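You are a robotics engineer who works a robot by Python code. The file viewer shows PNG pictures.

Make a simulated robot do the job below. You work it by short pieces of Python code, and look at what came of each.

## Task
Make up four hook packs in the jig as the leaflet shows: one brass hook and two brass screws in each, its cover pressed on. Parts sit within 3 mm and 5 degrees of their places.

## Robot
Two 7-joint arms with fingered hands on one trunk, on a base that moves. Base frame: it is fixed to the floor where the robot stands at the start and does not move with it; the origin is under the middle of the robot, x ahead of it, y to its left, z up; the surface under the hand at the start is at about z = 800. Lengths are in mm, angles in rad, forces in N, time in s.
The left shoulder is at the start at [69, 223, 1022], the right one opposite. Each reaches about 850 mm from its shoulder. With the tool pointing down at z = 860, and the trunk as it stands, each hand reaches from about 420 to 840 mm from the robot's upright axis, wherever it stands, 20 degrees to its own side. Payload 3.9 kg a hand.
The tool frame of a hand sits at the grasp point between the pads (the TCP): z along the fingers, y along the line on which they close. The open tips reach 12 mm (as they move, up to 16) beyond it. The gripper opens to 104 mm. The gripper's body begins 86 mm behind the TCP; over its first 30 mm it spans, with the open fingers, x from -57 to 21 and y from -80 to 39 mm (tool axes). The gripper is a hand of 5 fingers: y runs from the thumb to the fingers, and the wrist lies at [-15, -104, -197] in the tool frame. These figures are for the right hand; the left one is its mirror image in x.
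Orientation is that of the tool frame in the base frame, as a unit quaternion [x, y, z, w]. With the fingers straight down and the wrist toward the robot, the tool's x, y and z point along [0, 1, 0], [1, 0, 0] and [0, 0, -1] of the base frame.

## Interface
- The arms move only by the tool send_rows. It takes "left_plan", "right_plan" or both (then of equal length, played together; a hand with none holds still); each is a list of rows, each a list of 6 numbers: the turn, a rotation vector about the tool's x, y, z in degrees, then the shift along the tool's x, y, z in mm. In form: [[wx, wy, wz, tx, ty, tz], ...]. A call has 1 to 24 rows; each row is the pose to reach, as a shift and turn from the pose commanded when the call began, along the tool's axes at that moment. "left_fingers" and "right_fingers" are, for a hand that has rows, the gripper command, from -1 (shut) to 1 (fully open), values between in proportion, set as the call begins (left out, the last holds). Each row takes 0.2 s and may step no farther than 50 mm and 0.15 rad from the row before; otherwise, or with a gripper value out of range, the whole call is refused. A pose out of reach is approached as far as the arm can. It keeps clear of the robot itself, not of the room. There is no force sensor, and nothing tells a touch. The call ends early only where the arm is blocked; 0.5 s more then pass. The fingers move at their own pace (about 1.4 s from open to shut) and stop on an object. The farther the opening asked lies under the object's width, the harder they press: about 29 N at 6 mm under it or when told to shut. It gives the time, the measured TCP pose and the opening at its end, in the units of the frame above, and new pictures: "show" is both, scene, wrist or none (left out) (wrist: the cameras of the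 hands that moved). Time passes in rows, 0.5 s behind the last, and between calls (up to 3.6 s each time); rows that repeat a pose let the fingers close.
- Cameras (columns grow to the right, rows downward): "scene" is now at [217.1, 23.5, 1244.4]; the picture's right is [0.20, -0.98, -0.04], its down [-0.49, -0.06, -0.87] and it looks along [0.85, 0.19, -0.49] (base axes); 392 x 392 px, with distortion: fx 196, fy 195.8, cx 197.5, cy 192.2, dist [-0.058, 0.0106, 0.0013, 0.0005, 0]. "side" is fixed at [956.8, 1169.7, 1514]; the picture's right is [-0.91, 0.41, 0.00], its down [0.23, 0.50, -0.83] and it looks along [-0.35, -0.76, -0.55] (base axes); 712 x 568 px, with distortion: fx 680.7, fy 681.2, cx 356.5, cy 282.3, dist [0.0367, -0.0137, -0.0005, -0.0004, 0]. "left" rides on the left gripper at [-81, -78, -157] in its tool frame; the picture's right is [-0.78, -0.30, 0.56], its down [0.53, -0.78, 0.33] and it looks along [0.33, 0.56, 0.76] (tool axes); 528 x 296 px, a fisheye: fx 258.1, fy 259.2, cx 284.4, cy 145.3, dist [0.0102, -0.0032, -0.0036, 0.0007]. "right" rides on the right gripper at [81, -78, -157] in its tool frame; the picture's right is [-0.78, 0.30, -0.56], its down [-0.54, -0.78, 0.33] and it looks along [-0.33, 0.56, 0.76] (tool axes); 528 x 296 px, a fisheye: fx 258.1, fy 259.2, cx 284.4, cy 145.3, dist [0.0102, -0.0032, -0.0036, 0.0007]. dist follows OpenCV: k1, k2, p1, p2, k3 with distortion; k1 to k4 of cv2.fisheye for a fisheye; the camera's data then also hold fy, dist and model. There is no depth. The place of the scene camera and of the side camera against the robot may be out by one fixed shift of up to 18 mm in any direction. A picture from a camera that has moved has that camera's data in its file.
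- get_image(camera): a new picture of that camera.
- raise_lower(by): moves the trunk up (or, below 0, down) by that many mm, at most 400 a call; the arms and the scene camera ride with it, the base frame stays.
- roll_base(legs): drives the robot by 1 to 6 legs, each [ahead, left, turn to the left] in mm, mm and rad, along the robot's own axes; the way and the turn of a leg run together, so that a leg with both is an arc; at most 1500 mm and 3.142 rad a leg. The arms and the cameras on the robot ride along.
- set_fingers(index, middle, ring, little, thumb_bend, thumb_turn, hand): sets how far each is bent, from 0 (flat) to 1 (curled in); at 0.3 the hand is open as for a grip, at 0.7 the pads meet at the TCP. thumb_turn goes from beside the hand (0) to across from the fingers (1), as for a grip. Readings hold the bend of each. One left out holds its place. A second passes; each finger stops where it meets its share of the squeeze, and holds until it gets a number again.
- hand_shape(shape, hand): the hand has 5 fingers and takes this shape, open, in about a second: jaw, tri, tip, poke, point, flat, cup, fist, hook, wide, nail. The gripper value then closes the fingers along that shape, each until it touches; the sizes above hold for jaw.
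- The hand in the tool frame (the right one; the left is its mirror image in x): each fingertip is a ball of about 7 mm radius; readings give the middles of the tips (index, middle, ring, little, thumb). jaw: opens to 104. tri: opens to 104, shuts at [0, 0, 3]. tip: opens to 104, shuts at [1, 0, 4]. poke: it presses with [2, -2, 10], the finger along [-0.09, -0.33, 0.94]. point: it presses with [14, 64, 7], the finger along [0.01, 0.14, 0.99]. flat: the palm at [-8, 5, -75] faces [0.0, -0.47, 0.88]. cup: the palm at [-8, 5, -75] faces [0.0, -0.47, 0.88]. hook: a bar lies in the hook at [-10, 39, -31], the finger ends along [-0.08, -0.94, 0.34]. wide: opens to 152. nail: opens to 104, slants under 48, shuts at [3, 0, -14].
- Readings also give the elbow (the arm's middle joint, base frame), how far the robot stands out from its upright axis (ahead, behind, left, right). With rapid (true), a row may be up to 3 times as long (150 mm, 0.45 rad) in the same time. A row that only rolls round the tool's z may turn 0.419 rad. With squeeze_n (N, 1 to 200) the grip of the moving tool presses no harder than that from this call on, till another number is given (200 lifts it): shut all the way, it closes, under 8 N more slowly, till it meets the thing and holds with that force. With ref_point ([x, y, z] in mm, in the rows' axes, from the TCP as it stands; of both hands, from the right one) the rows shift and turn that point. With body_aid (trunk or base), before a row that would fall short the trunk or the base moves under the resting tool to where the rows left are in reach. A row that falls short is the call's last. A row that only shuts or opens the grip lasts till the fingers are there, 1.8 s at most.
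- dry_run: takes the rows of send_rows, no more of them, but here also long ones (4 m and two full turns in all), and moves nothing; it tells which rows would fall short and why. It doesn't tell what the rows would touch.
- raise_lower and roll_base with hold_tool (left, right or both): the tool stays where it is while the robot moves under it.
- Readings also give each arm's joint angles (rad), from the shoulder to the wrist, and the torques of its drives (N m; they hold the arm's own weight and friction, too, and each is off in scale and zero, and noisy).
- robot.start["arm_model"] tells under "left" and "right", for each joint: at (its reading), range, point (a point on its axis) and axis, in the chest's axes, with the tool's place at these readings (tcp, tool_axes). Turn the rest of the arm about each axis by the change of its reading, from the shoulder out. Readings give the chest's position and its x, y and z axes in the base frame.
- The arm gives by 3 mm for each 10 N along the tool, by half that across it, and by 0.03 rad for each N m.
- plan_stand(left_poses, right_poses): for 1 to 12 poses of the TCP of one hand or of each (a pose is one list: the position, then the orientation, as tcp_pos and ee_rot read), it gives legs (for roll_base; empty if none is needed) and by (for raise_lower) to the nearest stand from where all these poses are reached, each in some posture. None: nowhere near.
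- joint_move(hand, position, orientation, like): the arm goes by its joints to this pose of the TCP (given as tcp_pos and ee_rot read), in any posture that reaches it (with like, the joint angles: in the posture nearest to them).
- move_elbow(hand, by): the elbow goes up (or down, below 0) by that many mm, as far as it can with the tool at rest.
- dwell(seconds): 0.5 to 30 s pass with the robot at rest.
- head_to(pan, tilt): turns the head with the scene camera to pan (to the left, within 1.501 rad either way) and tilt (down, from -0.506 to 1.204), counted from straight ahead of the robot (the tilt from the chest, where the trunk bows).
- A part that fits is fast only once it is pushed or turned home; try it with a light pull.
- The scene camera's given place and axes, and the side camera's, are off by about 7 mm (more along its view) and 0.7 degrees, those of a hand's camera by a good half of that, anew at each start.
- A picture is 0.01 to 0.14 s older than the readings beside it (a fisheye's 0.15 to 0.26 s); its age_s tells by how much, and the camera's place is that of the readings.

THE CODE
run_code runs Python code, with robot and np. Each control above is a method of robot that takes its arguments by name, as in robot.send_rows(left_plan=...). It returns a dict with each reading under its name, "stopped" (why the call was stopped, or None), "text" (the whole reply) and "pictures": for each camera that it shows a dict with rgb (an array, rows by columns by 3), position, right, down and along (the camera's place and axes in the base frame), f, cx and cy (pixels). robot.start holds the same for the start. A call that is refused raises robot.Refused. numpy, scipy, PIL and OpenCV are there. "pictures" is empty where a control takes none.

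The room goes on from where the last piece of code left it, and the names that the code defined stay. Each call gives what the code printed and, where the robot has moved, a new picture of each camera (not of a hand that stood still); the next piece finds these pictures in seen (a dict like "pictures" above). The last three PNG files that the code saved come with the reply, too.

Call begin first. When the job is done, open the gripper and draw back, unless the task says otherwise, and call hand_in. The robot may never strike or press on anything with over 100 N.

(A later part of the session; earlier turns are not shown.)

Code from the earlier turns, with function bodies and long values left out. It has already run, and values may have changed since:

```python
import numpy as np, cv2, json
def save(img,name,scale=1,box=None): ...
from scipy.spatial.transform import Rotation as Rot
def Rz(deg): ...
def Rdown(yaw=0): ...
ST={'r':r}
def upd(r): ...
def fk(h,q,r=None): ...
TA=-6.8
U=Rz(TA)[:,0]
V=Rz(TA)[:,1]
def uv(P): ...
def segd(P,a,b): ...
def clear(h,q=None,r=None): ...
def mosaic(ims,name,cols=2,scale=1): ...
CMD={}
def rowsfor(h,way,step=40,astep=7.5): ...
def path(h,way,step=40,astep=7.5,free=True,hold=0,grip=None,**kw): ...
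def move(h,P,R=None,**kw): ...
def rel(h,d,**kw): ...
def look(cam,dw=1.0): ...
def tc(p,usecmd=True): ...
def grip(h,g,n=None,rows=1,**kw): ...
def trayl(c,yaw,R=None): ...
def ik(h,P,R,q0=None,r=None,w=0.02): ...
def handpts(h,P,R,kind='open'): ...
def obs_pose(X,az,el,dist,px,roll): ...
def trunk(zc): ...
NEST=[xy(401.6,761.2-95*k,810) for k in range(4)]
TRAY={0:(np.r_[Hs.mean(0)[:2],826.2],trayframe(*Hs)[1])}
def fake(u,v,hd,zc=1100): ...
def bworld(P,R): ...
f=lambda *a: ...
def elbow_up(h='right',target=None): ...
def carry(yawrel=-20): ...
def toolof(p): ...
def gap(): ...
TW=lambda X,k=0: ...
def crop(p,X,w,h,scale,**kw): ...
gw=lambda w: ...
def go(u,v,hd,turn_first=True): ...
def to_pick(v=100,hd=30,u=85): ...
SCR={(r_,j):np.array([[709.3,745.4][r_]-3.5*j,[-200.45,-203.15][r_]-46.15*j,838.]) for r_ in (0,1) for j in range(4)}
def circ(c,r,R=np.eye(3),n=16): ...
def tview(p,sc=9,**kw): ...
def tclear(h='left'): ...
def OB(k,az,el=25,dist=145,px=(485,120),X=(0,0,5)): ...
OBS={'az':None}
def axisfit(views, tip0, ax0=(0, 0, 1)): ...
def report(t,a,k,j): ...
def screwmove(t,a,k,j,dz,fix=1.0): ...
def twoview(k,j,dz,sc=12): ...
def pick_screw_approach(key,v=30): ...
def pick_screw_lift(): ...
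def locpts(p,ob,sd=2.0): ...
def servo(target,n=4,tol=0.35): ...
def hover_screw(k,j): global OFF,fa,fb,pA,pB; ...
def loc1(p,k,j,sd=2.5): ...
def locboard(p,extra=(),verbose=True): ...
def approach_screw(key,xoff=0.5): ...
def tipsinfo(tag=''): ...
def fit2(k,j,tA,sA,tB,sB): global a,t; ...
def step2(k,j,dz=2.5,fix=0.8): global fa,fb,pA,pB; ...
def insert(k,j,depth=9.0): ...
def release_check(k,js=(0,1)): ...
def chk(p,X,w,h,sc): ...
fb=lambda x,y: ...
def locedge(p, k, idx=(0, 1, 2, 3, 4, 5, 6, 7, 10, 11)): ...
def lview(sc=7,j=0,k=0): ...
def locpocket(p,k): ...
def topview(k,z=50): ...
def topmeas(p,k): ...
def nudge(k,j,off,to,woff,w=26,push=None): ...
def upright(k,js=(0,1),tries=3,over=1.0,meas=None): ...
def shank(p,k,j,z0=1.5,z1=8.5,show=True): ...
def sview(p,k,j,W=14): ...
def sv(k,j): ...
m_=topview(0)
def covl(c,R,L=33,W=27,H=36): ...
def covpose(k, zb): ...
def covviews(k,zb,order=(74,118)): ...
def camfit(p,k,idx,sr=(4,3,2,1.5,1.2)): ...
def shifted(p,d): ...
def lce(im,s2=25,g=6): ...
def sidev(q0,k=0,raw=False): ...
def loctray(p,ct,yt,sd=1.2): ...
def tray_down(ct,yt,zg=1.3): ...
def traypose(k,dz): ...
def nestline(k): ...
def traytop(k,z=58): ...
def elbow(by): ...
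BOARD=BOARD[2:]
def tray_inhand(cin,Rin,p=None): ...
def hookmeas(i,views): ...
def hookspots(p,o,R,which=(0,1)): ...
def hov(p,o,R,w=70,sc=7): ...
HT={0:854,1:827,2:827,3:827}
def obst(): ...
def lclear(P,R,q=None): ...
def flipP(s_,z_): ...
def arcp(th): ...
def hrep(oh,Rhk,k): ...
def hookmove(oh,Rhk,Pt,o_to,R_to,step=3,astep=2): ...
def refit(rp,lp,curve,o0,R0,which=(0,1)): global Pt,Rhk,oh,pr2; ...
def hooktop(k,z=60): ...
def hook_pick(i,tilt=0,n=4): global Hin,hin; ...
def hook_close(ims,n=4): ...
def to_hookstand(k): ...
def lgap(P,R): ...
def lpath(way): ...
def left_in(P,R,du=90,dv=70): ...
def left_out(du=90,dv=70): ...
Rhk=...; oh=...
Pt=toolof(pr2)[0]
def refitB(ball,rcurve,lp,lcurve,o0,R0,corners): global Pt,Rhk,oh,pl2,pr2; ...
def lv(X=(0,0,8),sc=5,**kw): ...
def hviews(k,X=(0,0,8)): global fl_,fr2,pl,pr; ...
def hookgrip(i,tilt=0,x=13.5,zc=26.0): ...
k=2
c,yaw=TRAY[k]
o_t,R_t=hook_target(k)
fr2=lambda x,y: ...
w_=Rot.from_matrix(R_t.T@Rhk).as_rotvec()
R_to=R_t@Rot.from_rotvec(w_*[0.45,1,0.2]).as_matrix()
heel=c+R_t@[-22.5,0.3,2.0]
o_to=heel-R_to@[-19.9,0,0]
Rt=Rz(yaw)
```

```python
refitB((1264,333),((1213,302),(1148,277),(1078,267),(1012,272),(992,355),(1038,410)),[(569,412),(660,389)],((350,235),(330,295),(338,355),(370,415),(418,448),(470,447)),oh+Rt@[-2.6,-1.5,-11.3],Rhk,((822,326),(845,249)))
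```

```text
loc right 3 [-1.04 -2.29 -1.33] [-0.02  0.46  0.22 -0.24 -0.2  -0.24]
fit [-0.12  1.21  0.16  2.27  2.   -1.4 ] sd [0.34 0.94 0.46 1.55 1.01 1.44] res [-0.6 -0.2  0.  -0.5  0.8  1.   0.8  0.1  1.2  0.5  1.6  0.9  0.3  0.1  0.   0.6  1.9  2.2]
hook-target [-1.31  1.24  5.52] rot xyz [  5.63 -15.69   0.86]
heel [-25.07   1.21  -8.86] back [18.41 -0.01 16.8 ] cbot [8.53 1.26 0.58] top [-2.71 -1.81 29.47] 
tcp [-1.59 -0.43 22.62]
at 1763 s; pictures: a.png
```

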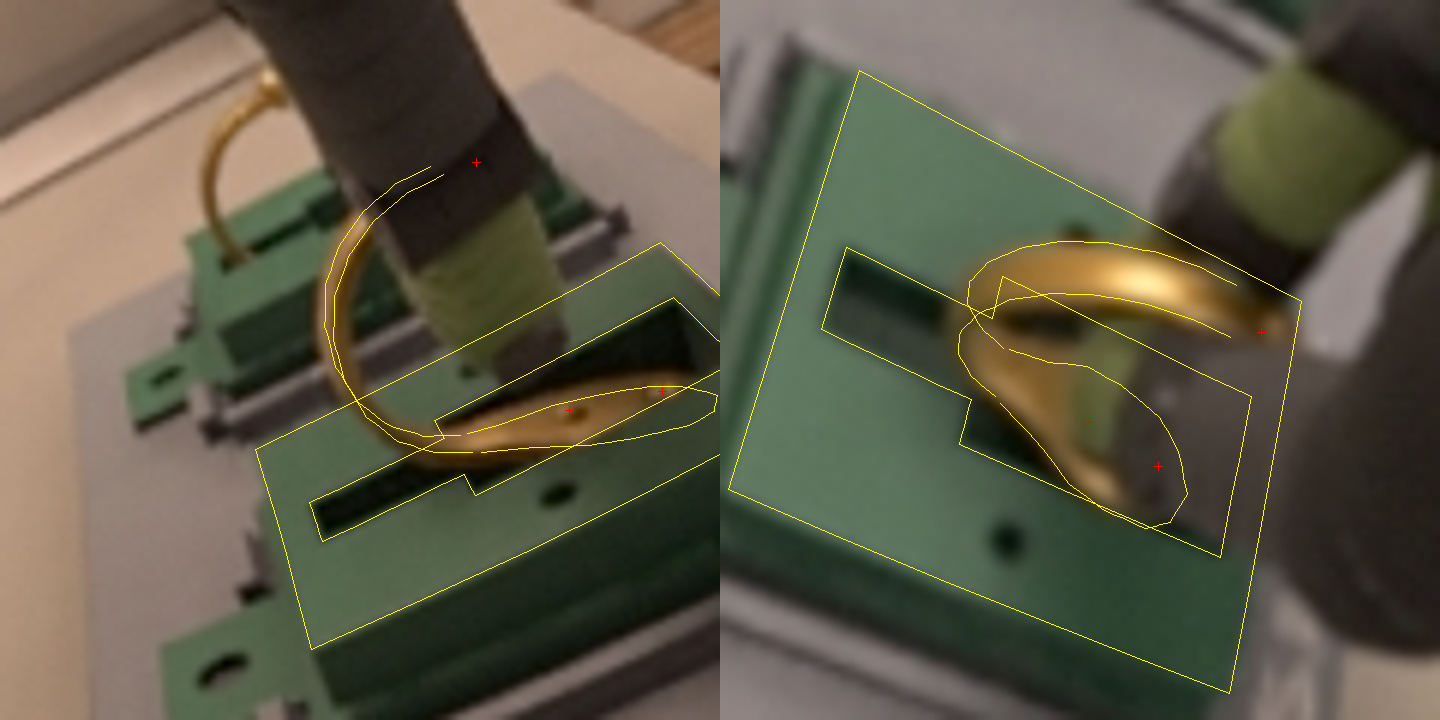

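```python
ims=[]
rel('right',Rt@[3.2,-0.5,-2.4],step=0.7); rel('right',Rt@[3.0,0.3,-2.6],step=0.7); ims.append(lv())
rel('right',Rt@[2.3,0.6,-3.2],step=0.7); ims.append(lv()); print(gap())
ims.append(crop(tc(look('right',0)),TW((0,0,8),k),90,90,6)[0])
mosaic(ims,'a.png',3)
```

```text
18.15509685186197
at 1769 s; pictures: scene, right, side, a.png
```

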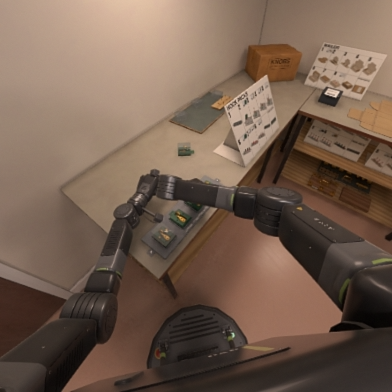

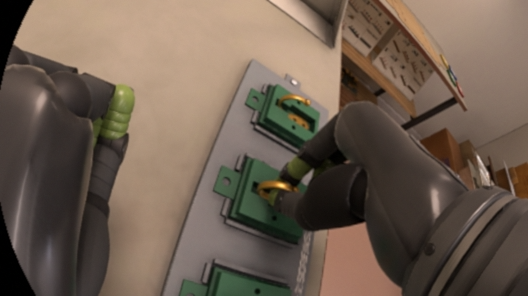

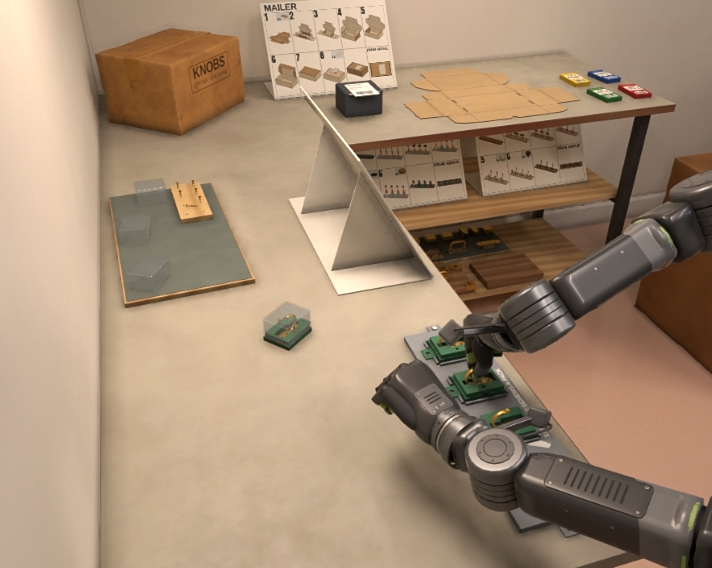

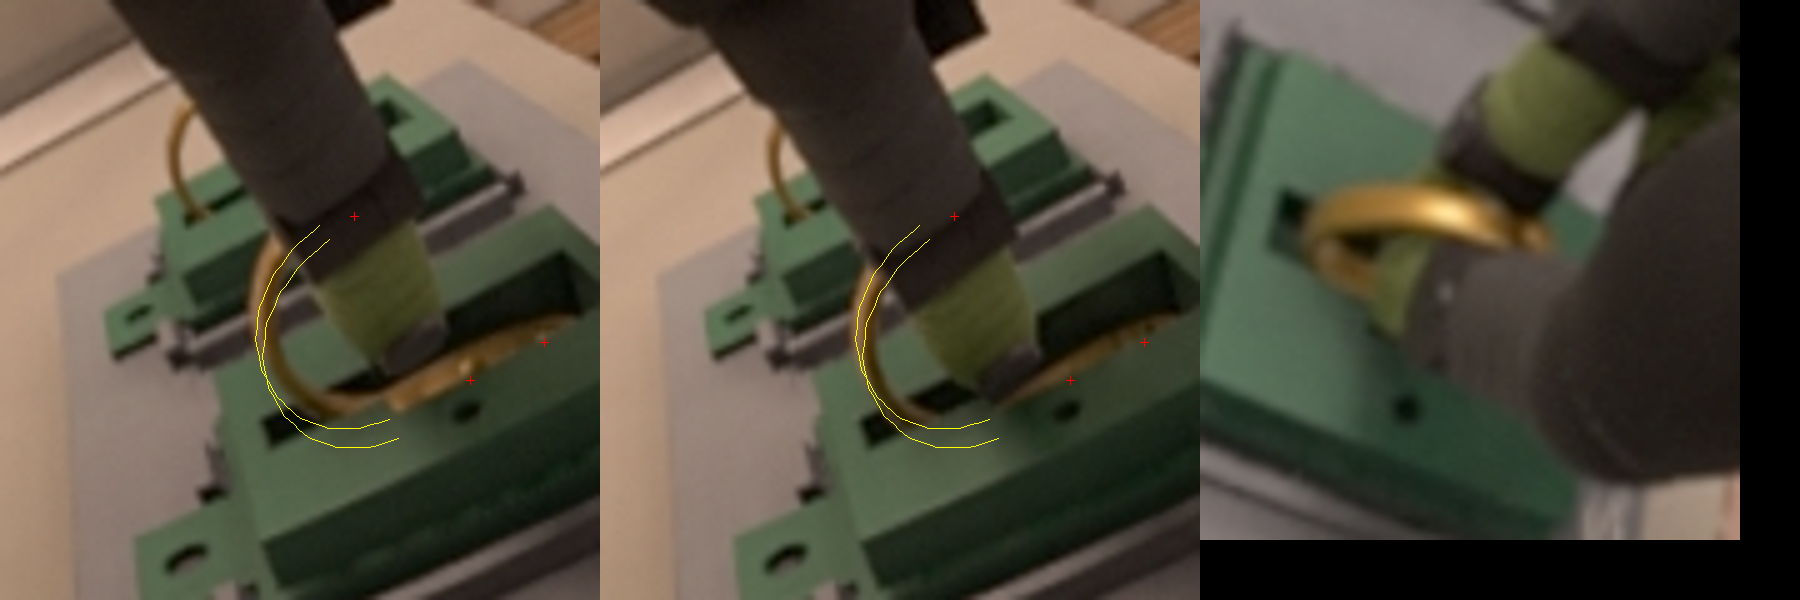

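```python
grip('right',gw(32),n=3); ims=[lv()]
rel('right',[0,0,55],step=6); ims.append(lv()); mosaic(ims,'a.png',2)
left_out(); HT[2]=854
q,im=hooktop(k); print(clear('right')); save(im,'b.png')
```

```text
path gap 56 lclear 44 table 48
gap 80 tclear 267 lclear 182
tray seen at [ 0.15 -0.53  0.04] 0.02453929705900748
holes [[-1.2, 0.21, 2.8], [-13.17, 0.46, 2.8]] yaw -1.198214556625939
[504. 237. 217.]
at 1781 s; pictures: scene, right, left, side, a.png, b.png
```

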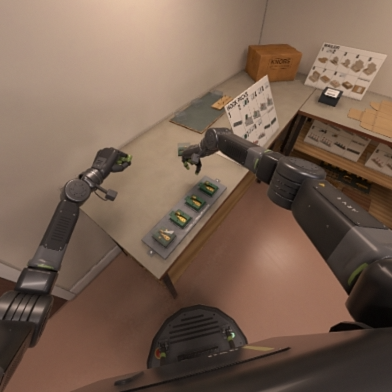

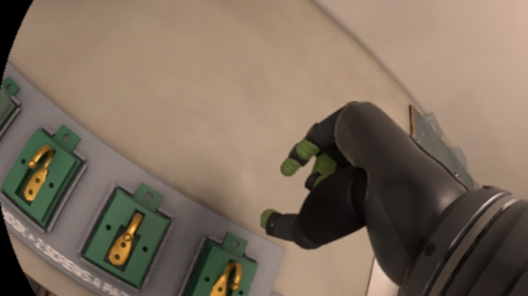

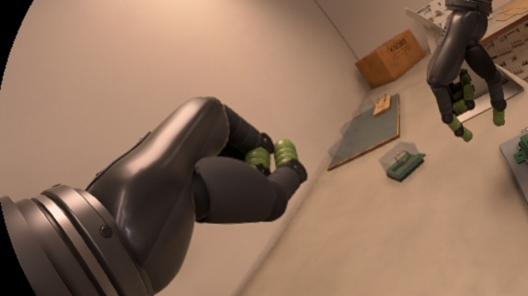

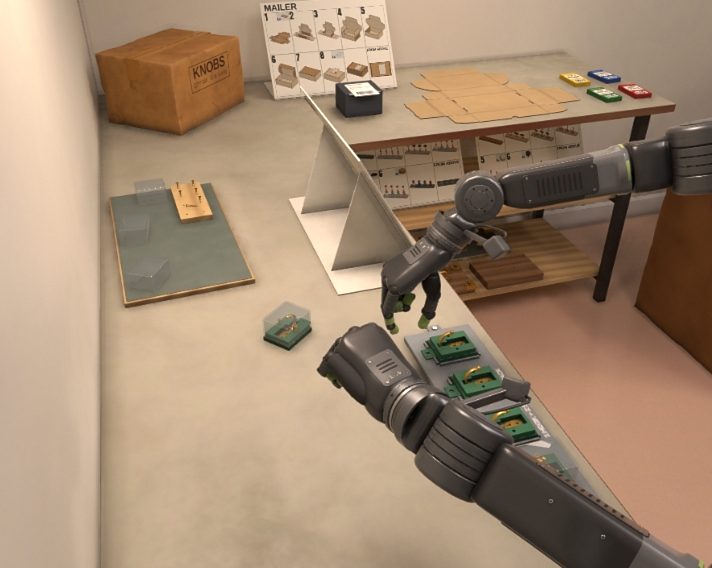

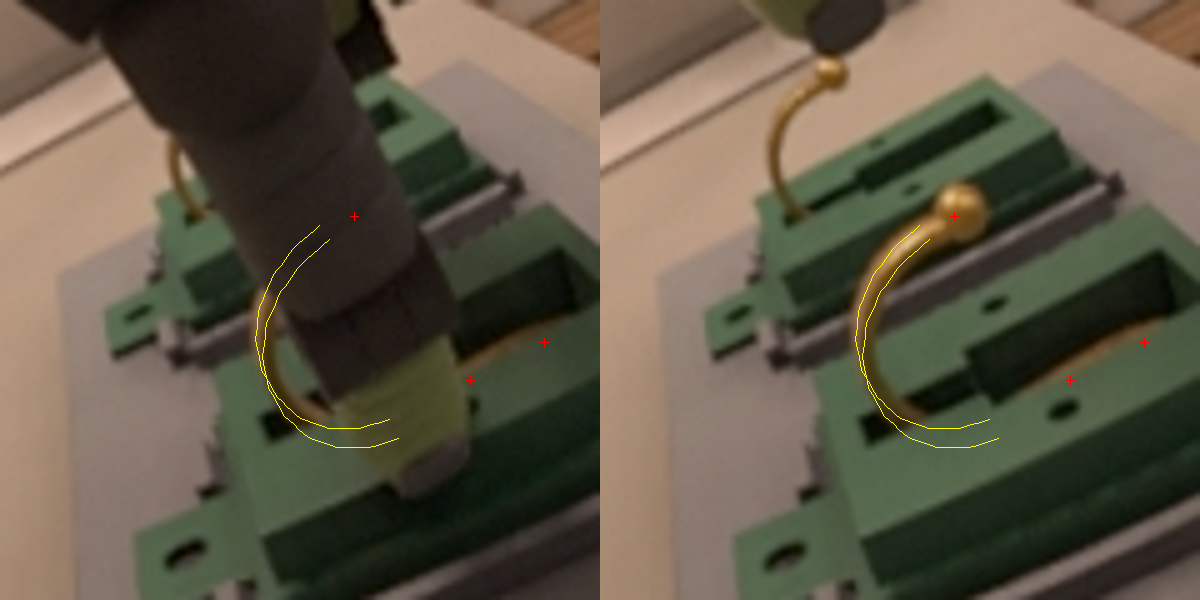

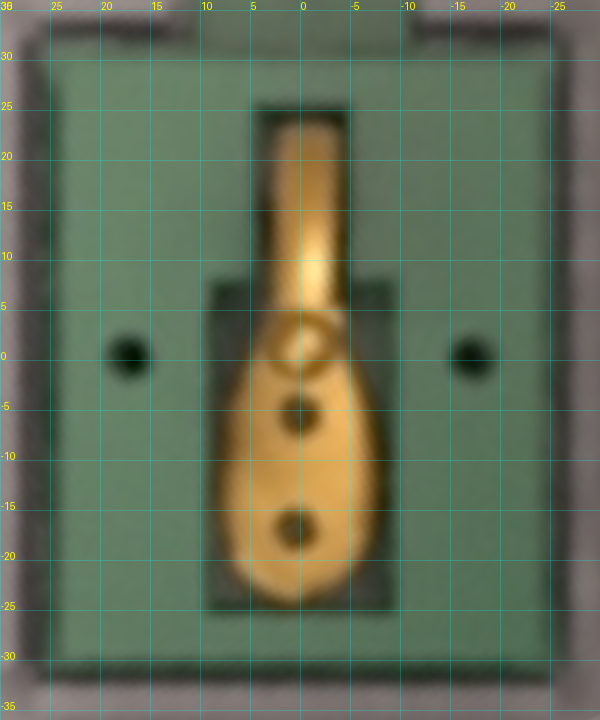

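```python
to_pick(30)
grip('right',gw(15),n=3)
move('right',[730,-246,1060],Rdown(-5)); elbow_up(); print(clear('right'))
key=(0,1)
q=approach_screw(key)
Pt,Rt_=toolof(q); hd=Rt_.T@(SCR[key]-Pt); print('head in tool',hd); tipsinfo()
def sview_r(p,hd,sc=9): return tview(p,sc,lines=[circ(hd,3.6),[hd,hd+[0,0,14]]])
mosaic([sview_r(q,hd,12),crop(q,SCR[key],150,150,4,pts=BOARD+list(SCR.values()))[0]],'a.png',2)
```

```text
[296. 246. 241.]
loc 2 [-0.61 -0.3  -0.27] sd [0.4  0.21 0.8 ] [-0.2 -0.1  0.2  0.2]
loc 2 [-0.78 -0.69 -0.05] sd [0.41 0.22 0.75] [-0.5 -0.1  0.6  0.2]
err [-0.43  0.32 -0.55]
loc 2 [-0.44 -0.14 -0.21] sd [0.4  0.21 0.74] [-0.4 -0.2  0.4  0.2]
err [-0.38 -0.04  0.22]
loc 2 [-0.46 -0.42 -0.48] sd [0.43 0.23 0.81] [-0.5 -0.4  0.6  0.5]
err [0.69 0.34 0.19]
loc 2 [-0.6   0.61 -0.29] sd [0.4  0.21 0.73] [-0.1  0.1  0.  -0. ]
err [-0.5  -0.44  0.03]
loc 2 [-0.92  0.13 -0.41] sd [0.41 0.21 0.75] [-0.1  0.   0.1  0.1]
err [-0.43  0.11 -0.63]
head in tool [ 0.43  0.74 -1.13]
 1814.6 w 16.9 idx [ 1.1 13.7  3.7] th [  0.1 -15.5   2.8] d 29.2
at 1815 s; pictures: scene, right, left, side, a.png
```

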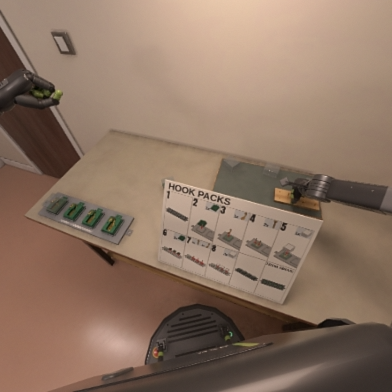

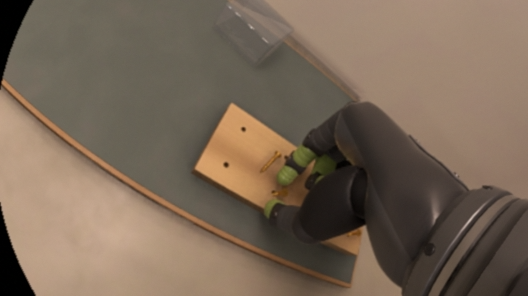

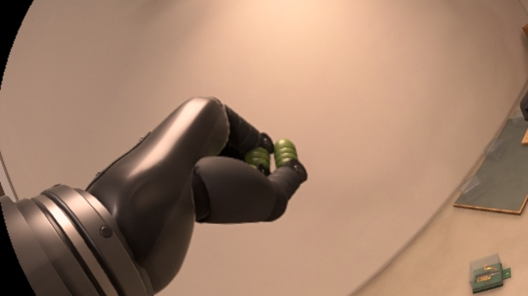

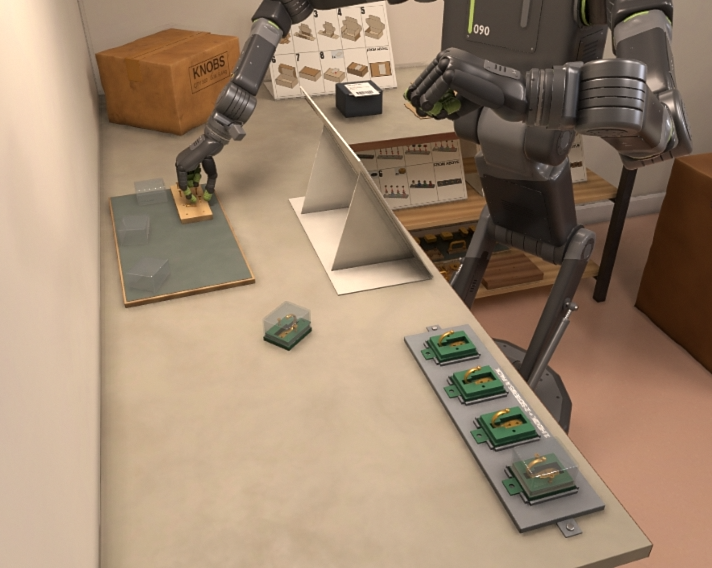

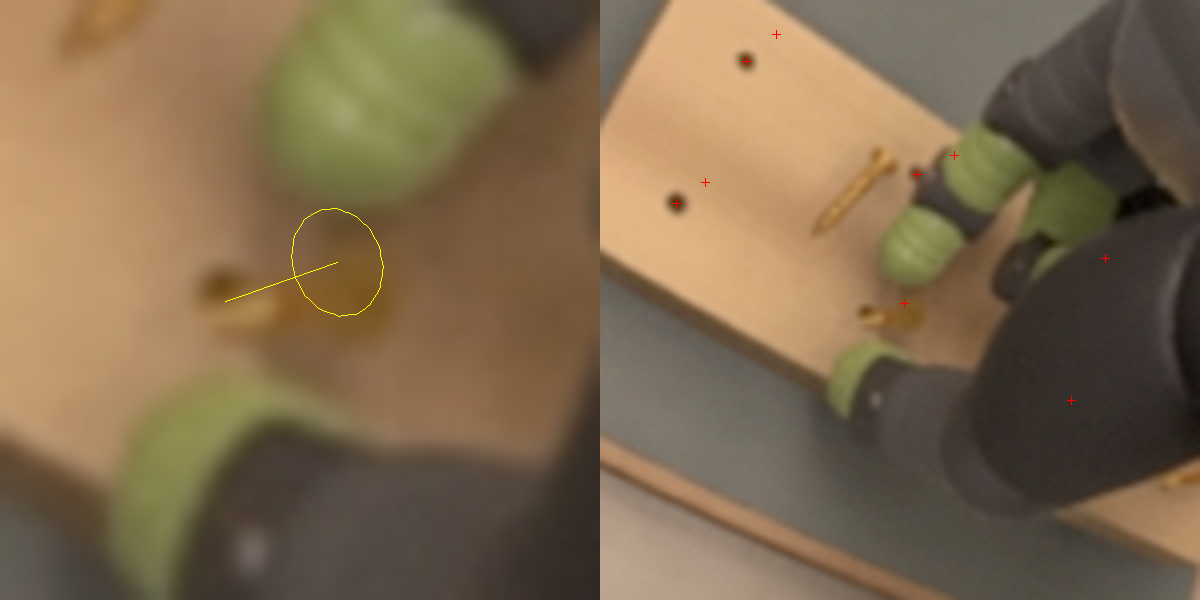

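```python
def screw_close(hd,dxy=(0,0)):
    ims=[]
    if np.hypot(*dxy)>0.2:
        rel('right',CMD['right'][1]@[dxy[0],dxy[1],0],step=0.7); hd=hd-np.array([dxy[0],dxy[1],0]); ims.append(sview_r(look('right',0.7),hd))
    grip('right',gw(1.0),n=3); tipsinfo('shut'); ims.append(tview(look('right',0.7)))
    for dz,st_ in ((3,1),(3,1),(8,1),(14,3)):
        rel('right',[0,0,dz],step=st_); ims.append(tview(look('right',0.5))); tipsinfo('+%d'%dz)
    mosaic(ims,'a.png',3)
screw_close(hd+[-1.87,-1.66,0],(-1.4,-0.3))
```

```text
shut 1817.7 w 1.5 idx [0.9 7.  4.4] th [ 0.1 -7.9  2.2] d 15.1
+3 1819.8 w 0.0 idx [0.8 7.  4.9] th [ 0.  -8.1  3. ] d 15.2
+3 1821.2 w 0.0 idx [0.8 7.  4.9] th [ 0.  -8.1  3. ] d 15.2
+8 1823.5 w 0.0 idx [0.8 7.  4.9] th [ 0.  -8.1  3. ] d 15.2
+14 1825.2 w 0.0 idx [0.8 7.  4.9] th [ 0.  -8.1  3. ] d 15.2
at 1825 s; pictures: scene, right, side, a.png
```

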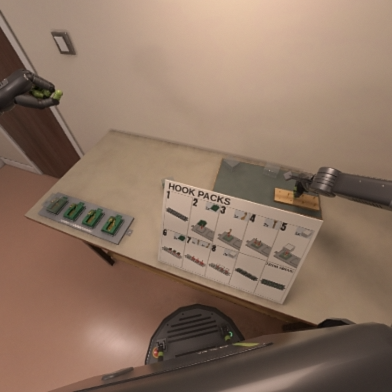

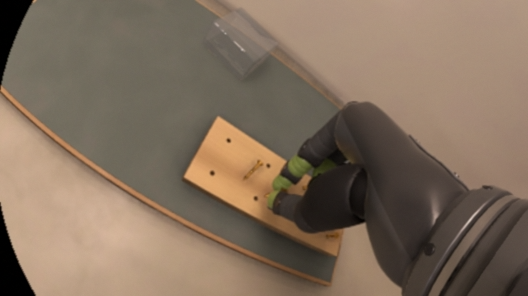

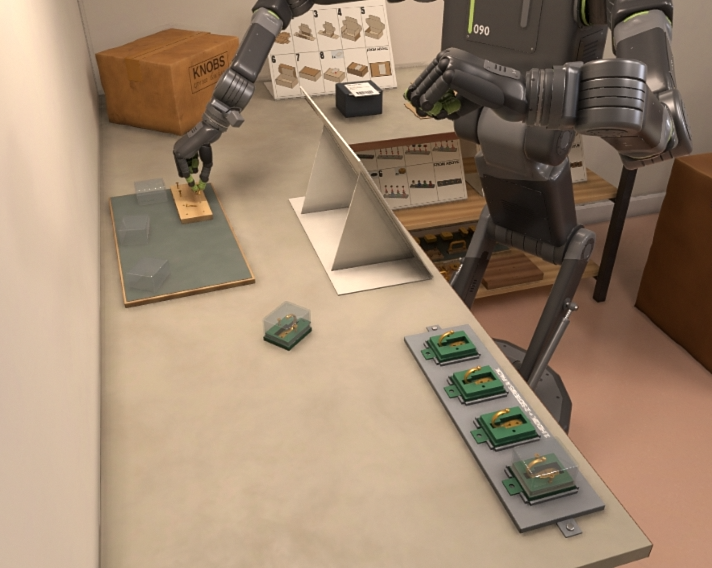

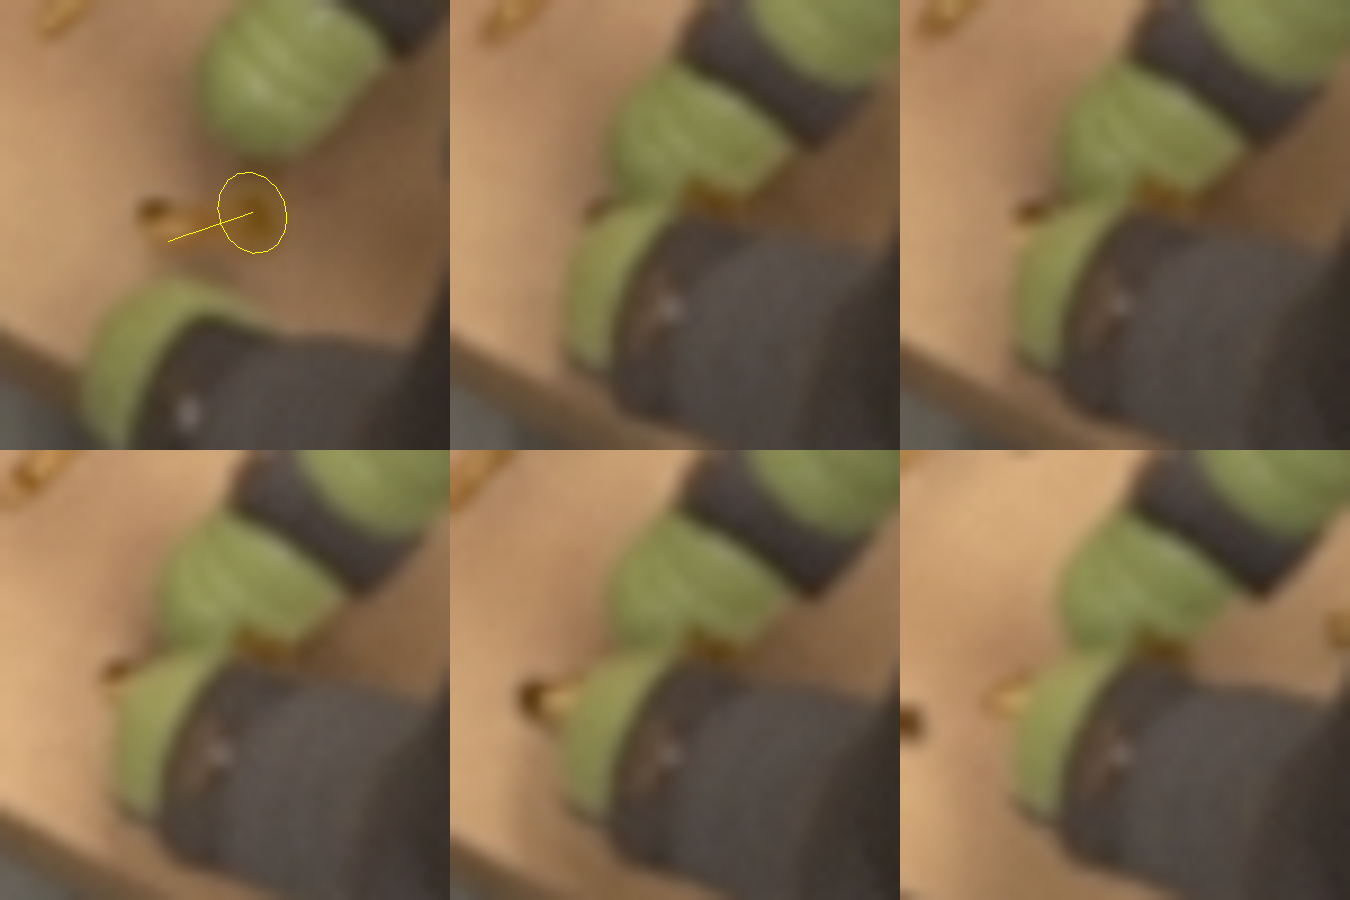

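```python
BOARD.append(SCR[(0,1)]-[0,0,14])
def obst():
    L=[]
    for k_ in range(4):
        if HT[k_]>=855: L+=[TW((a_,b_,28),k_) for a_ in (-33,-16,0,16,33) for b_ in (-27,-13,0,13,27)]
        else: L+=[TW(X,k_) for X in ((3,0,26),(12,0,24),(20,0,18),(24,0,8),(0,17.5,12),(0,-17.5,12))]
        L+=[TW((a_,b_,0),k_) for a_ in (-33,-16,0,16,33) for b_ in (-27,-13,0,13,27)]
    return np.array(L)
HT[0]=855
for k in (3,1):
  r=fake(-50,uv(NEST[k])[1]+60,0,1100)
  for az in (74,96,118):
    for el,ds in ((25,145),(28,150)):
        P,R=OB(k,az,el,ds); W,rw=handpts('left',P,R,'fist'); Wr,rr=handpts('right',trayl(*TRAY[k])[1][0]+[0,0,12],Rdown(TA))
        qq,e_=ik('left',P,R,[0.7,0.1,-0.5,1.4,1.4,-0.9,-1.0],r); pts,_=fk('left',qq,r)
        print(k,az,el,'lclear %.0f'%lclear(P,R),'arm %.0f'%(segd(obst(),pts[3],pts[5])-55),'gap %.0f'%(np.linalg.norm(W[:,None]-Wr[None],axis=2)-rw[:,None]-rr[None]).min(),'table %.0f'%((W[:,2]-rw).min()-800),round(e_,3))
```

```text
3 74 25 lclear 43 arm -6 gap 39 table 42 0.001
3 74 28 lclear 50 arm 0 gap 36 table 51 0.001
3 96 25 lclear 18 arm -22 gap 36 table 49 0.0
3 96 28 lclear 33 arm -11 gap 32 table 58 0.0
3 118 25 lclear 11 arm 4 gap 39 table 46 0.0
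3 118 28 lclear 26 arm 14 gap 37 table 55 0.0
1 74 25 lclear 21 arm 42 gap 39 table 42 0.001
1 74 28 lclear 30 arm 49 gap 36 table 51 0.001
1 96 25 lclear 22 arm 57 gap 36 table 49 0.0
1 96 28 lclear 31 arm 65 gap 32 table 58 0.0
1 118 25 lclear 26 arm 59 gap 39 table 46 0.0
1 118 28 lclear 36 arm 66 gap 37 table 55 0.0
at 1825 s; pictures: none, as the robot has not moved
```

```python
for k,st_ in ((3,(-30,60,0,1200)),(3,(0,60,0,1250)),(3,(0,150,-10,1220)),(2,(-30,60,0,1200)),(1,(-30,60,0,1200))):
  r=fake(st_[0],uv(NEST[k])[1]+st_[1],st_[2],st_[3]); s_=''
  for az in (74,96,118):
    P,R=OB(k,az,28,150); qq,e_=ik('left',P,R,[0.7,0.1,-0.5,1.4,1.4,-0.9,-1.0],r); pts,_=fk('left',qq,r)
    s_+=' | az%d arm %.0f elbz %.0f q4 %.2f e %.3f'%(az,segd(obst(),pts[3],pts[5])-55,pts[3][2],qq[3],e_)
  qq,e_=ik('right',TW((0,-17,12),k),Rdown(TA),[1.2,0.7,-1.1,1.8,0.8,-1.4,1.0],r)
  print(k,st_,s_,'right',clear('right',qq,r),round(e_,3))
```

```text
3 (-30, 60, 0, 1200)  | az74 arm 49 elbz 1000 q4 0.54 e 0.001 | az96 arm 22 elbz 923 q4 1.18 e 0.000 | az118 arm 25 elbz 891 q4 1.56 e 0.000 right [220. 193. 197.] 0.0
3 (0, 60, 0, 1250)  | az74 arm 60 elbz 1037 q4 0.47 e 0.002 | az96 arm 32 elbz 960 q4 1.13 e 0.000 | az118 arm 27 elbz 932 q4 1.50 e 0.000 right [233. 199. 197.] 0.0
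3 (0, 150, -10, 1220)  | az74 arm 39 elbz 973 q4 0.83 e 0.001 | az96 arm 19 elbz 922 q4 1.33 e 0.000 | az118 arm 24 elbz 895 q4 1.65 e 0.000 right [291. 224. 197.] 0.0
2 (-30, 60, 0, 1200)  | az74 arm 39 elbz 1000 q4 0.54 e 0.001 | az96 arm 21 elbz 923 q4 1.18 e 0.000 | az118 arm 19 elbz 891 q4 1.56 e 0.000 right [221. 214. 290.] 0.0
1 (-30, 60, 0, 1200)  | az74 arm 64 elbz 1003 q4 0.52 e 0.002 | az96 arm 65 elbz 924 q4 1.17 e 0.000 | az118 arm 67 elbz 891 q4 1.56 e 0.000 right [236. 236. 383.] 0.0
at 1825 s; pictures: none, as the robot has not moved
```

```python
def to_jig(k,yawrel=-20):
    carry(yawrel); nv=uv(NEST[k])[1]
    go(20,min(nv,600),30); go(0,nv+60,0,turn_first=True)
    move('right',*bworld([460,-100,1100],Rdown(-5)),step=30); trunk(1240)
def OB(k,az,el=28,dist=150,px=(485,120),X=(0,0,5)):
    roll=np.interp(az,[60,75,110,125],[278,292,335,360]); return obs_pose(TW(X,k),az,el,dist,px,roll)
def larm():
    pts,_=fk('left',ST['r']['left_joint angles']); return segd(obst(),pts[3],pts[5])-55
def observe(k,az,**kw):
    P,R=OB(k,az,**kw)
    if OBS['az'] is None: way=[(P+V*80+U*40+[0,0,120],R),(P+V*30+U*10+[0,0,45],R),(P,R)]
    else: way=[OB(k,a,**kw) for a in np.linspace(OBS['az'],az,max(2,int(abs(az-OBS['az'])/15)+2))[1:]]
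    ps=rowsfor('left',way,15,4); g_=min(lgap(*q) for q in ps); l_=min(lclear(*q) for q in ps); assert g_>12 and l_>12,(g_,l_)
    lo=1e3
    for Pw,Rw in way:
        qq,e_=ik('left',Pw,Rw); pts,_=fk('left',qq)
        if segd(obst(),pts[3],pts[5])-55<28:
            upd(robot.move_elbow(hand='left',by=45.)); print('left elbow up',ST['r']['left_elbow'][2])
        path('left',[(Pw,Rw)]); lo=min(lo,larm())
    OBS['az']=az; print('obs',az,'gap %.0f arm %.0f tclear'%(g_,lo),tclear())
    return look('left',0.8)
k,j=3,1; OBS['az']=None
hover_screw(k,j); tipsinfo(); print(clear('right'))
```

```text
left elbow up 974.0
obs 118 gap 56 arm 29 tclear 131
loc left 1 [0.99 0.24 0.29] [-0.  0.]
loc 2 [0.79 0.41 0.67] [ 0.1  0.8 -0.  -0.1]
obs 74 gap 34 arm 31 tclear 150
loc 2 [-0.14  0.82  0.26] [ 0.4 -0.1 -0.  -0. ]
 1854.1 w 0.0 idx [0.8 7.  4.9] th [ 0.  -8.1  3. ] d 15.2
[225. 202. 196.]
at 1854 s; pictures: scene, right, left, side, a.png
```

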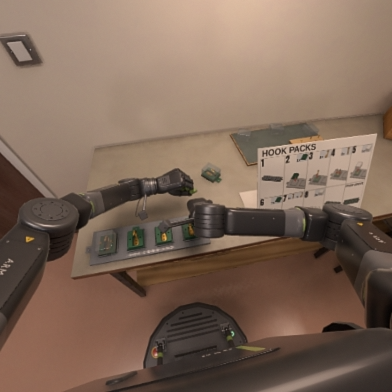

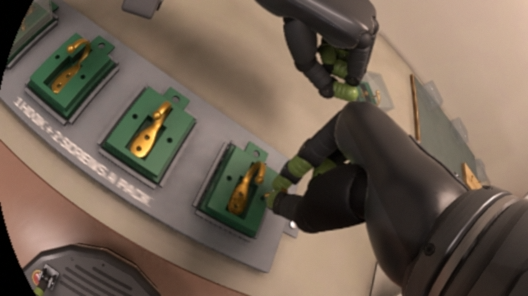

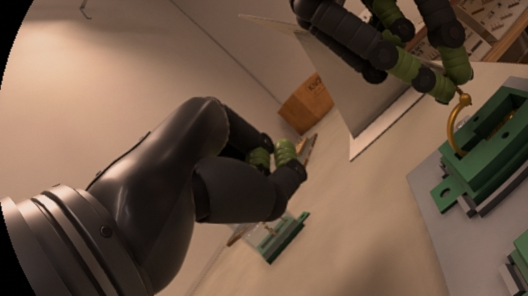

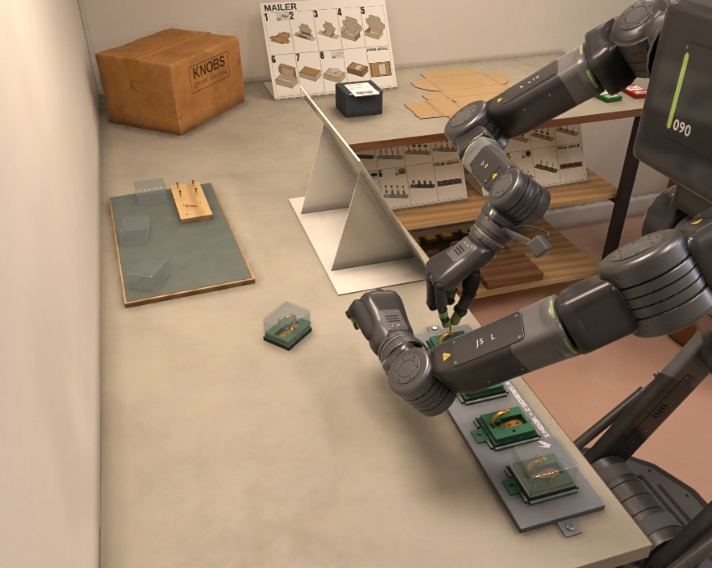

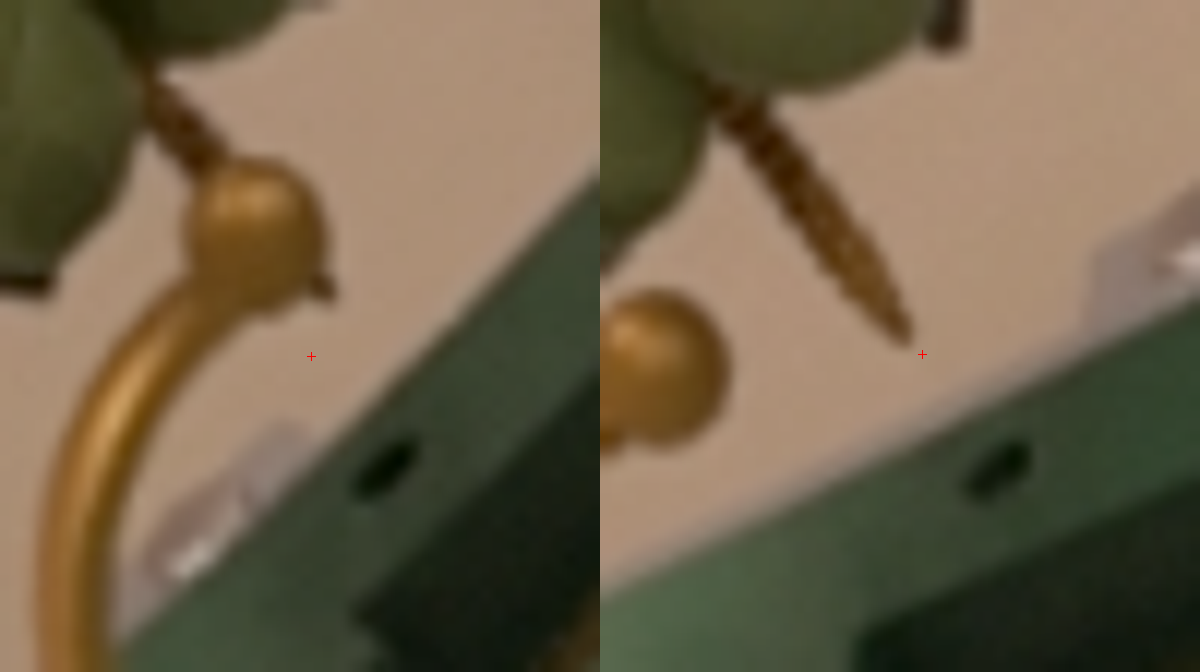

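```python
fit2(k,j,(337,301),[(165,112),(198,150)],(913,347),[(745,120),(800,195),(850,262)])
step2(k,j)
```

```text
axisfit res [-0.  -0.7  0.2 -0.3 -0.   0.7  0.1 -0.1  0. ] sd [0.08 0.24 0.23] [0.55 1.64]
tip-hole (u,v,z) [-1.7   4.21 10.39] tilt deg (u,v) [ 4.69 -9.42]
tip in tool [ 3.89 -3.12 21.24] head [-0.26 -1.05 -3.33]
loc 2 [-0.03  0.71  0.2 ] [-0.   0.2  0.  -0. ]
left elbow up 1113.3
obs 118 gap 37 arm 30 tclear 131
loc 2 [0.18 0.08 0.85] [-0.2  0.6  0.  -0.1]
at 1862 s; pictures: scene, right, left, side, a.png
```

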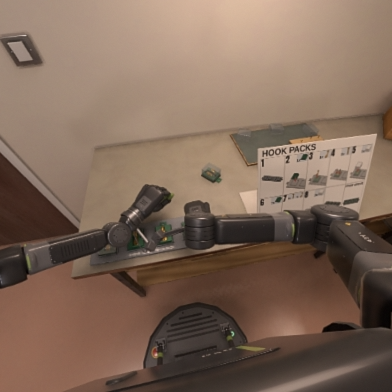

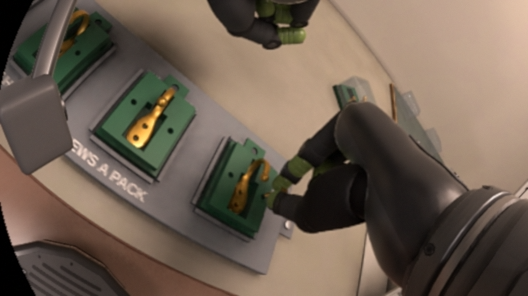

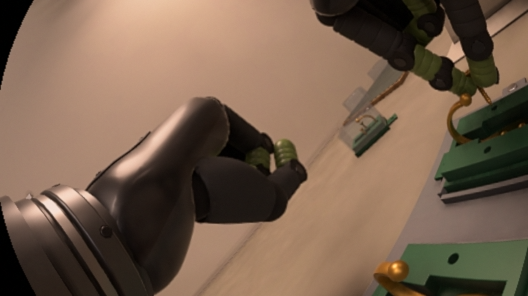

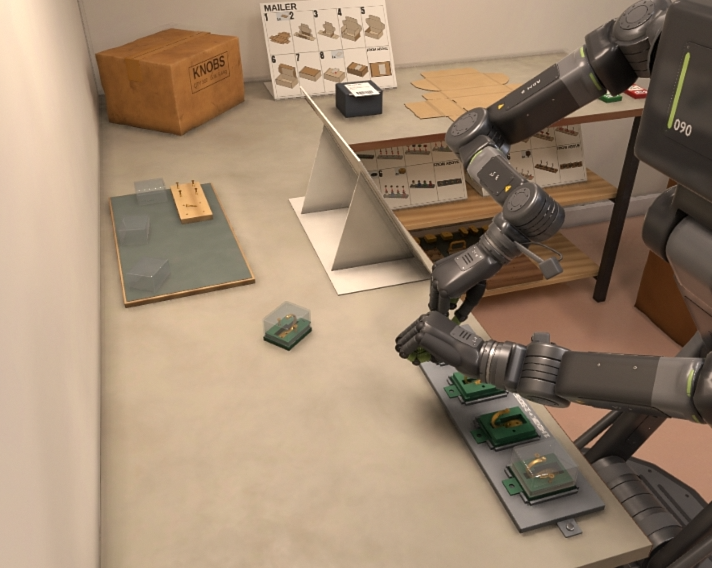

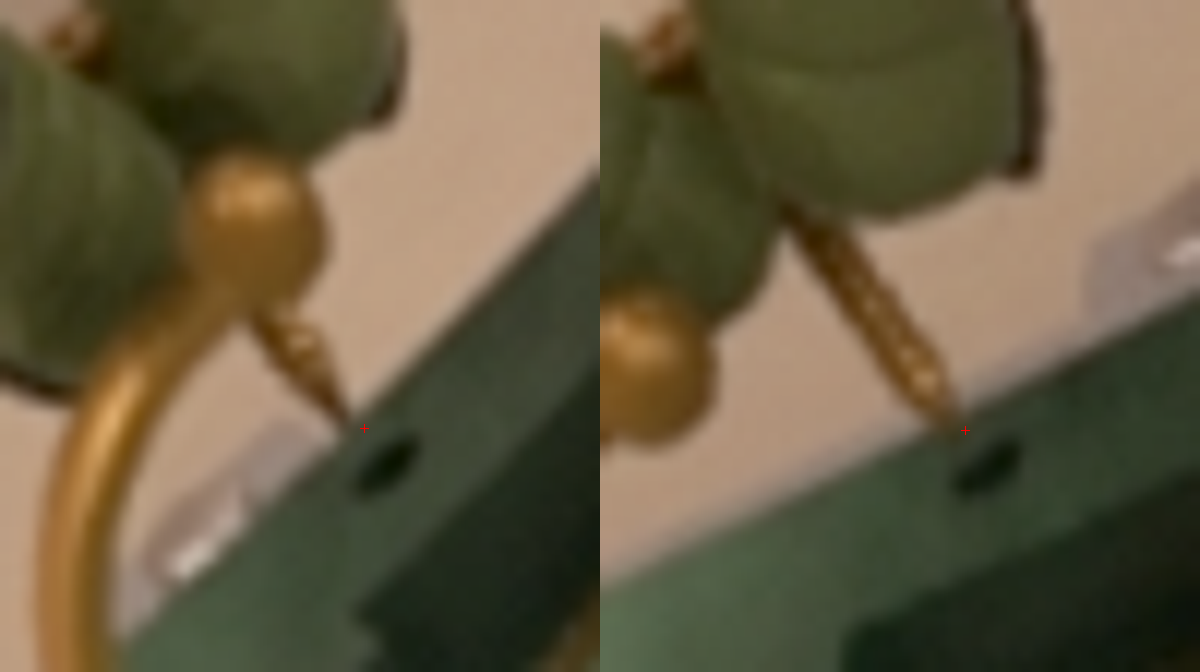

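```python
fit2(k,j,(352,428),[(310,365),(275,320),(72,42)],(958,432),[(822,240),(870,310),(915,375),(668,48)])
```

```text
axisfit res [ 0.6 -0.6  0.7 -0.  -0.1  0.8  0.6  2.1  0.5 -0.8 -1.1] sd [0.06 0.18 0.25] [0.28 0.76]
tip-hole (u,v,z) [ 0.39 -0.19  2.7 ] tilt deg (u,v) [1.44 1.14]
tip in tool [ 3.71 -2.73 21.07] head [ 0.89 -0.44 -3.66]
at 1862 s; pictures: none, as the robot has not moved
```

```python
im=insert(k,j,9.0); tipsinfo(); print(gap()); save(im,'a.png')
```

```text
1864.9 w 0.0 idx [0.8 7.  4.9] th [ 0.  -8.1  3. ] d 15.2
36.86139586692866
at 1865 s; pictures: scene, right, side, a.png
```

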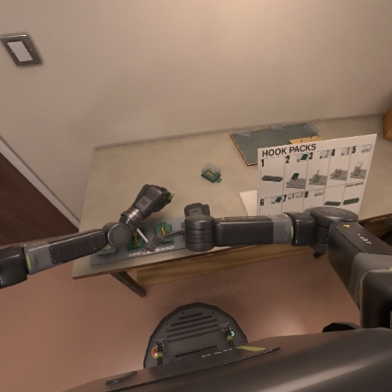

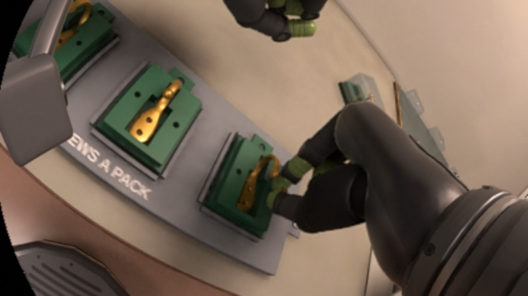

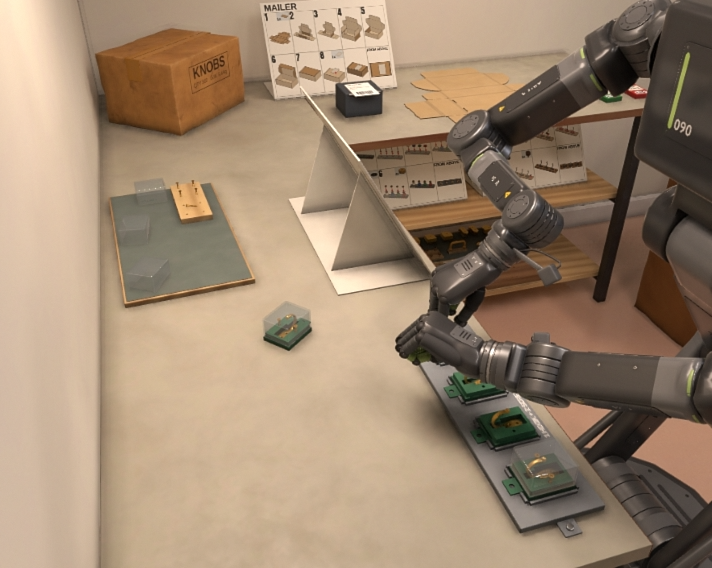

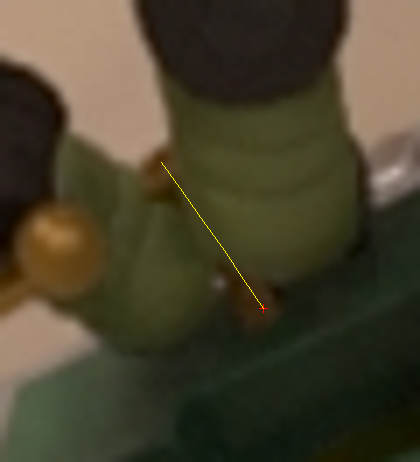

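```python
rel('right',[0,0,-1.0],step=0.5)
def release(k,j):
    grip('right',gw(17)); rel('right',[0,0,48],step=8)
    p=tc(look('left',0.7)); A=sview(p,k,j)
    global m_
    m_=topview(k,z=56); mosaic([m_[0],A],'a.png',2); print(clear('right'),gap())
release(k,j)
```

```text
locpocket [-0.08  1.02 -0.  ] 0.93
heads du,dv,dia [[0.0, 0.0, 0.0], [0.72, 0.17, 7.85]]
[245. 154. 123.] 100.03413539962415
at 1873 s; pictures: scene, right, side, a.png
```

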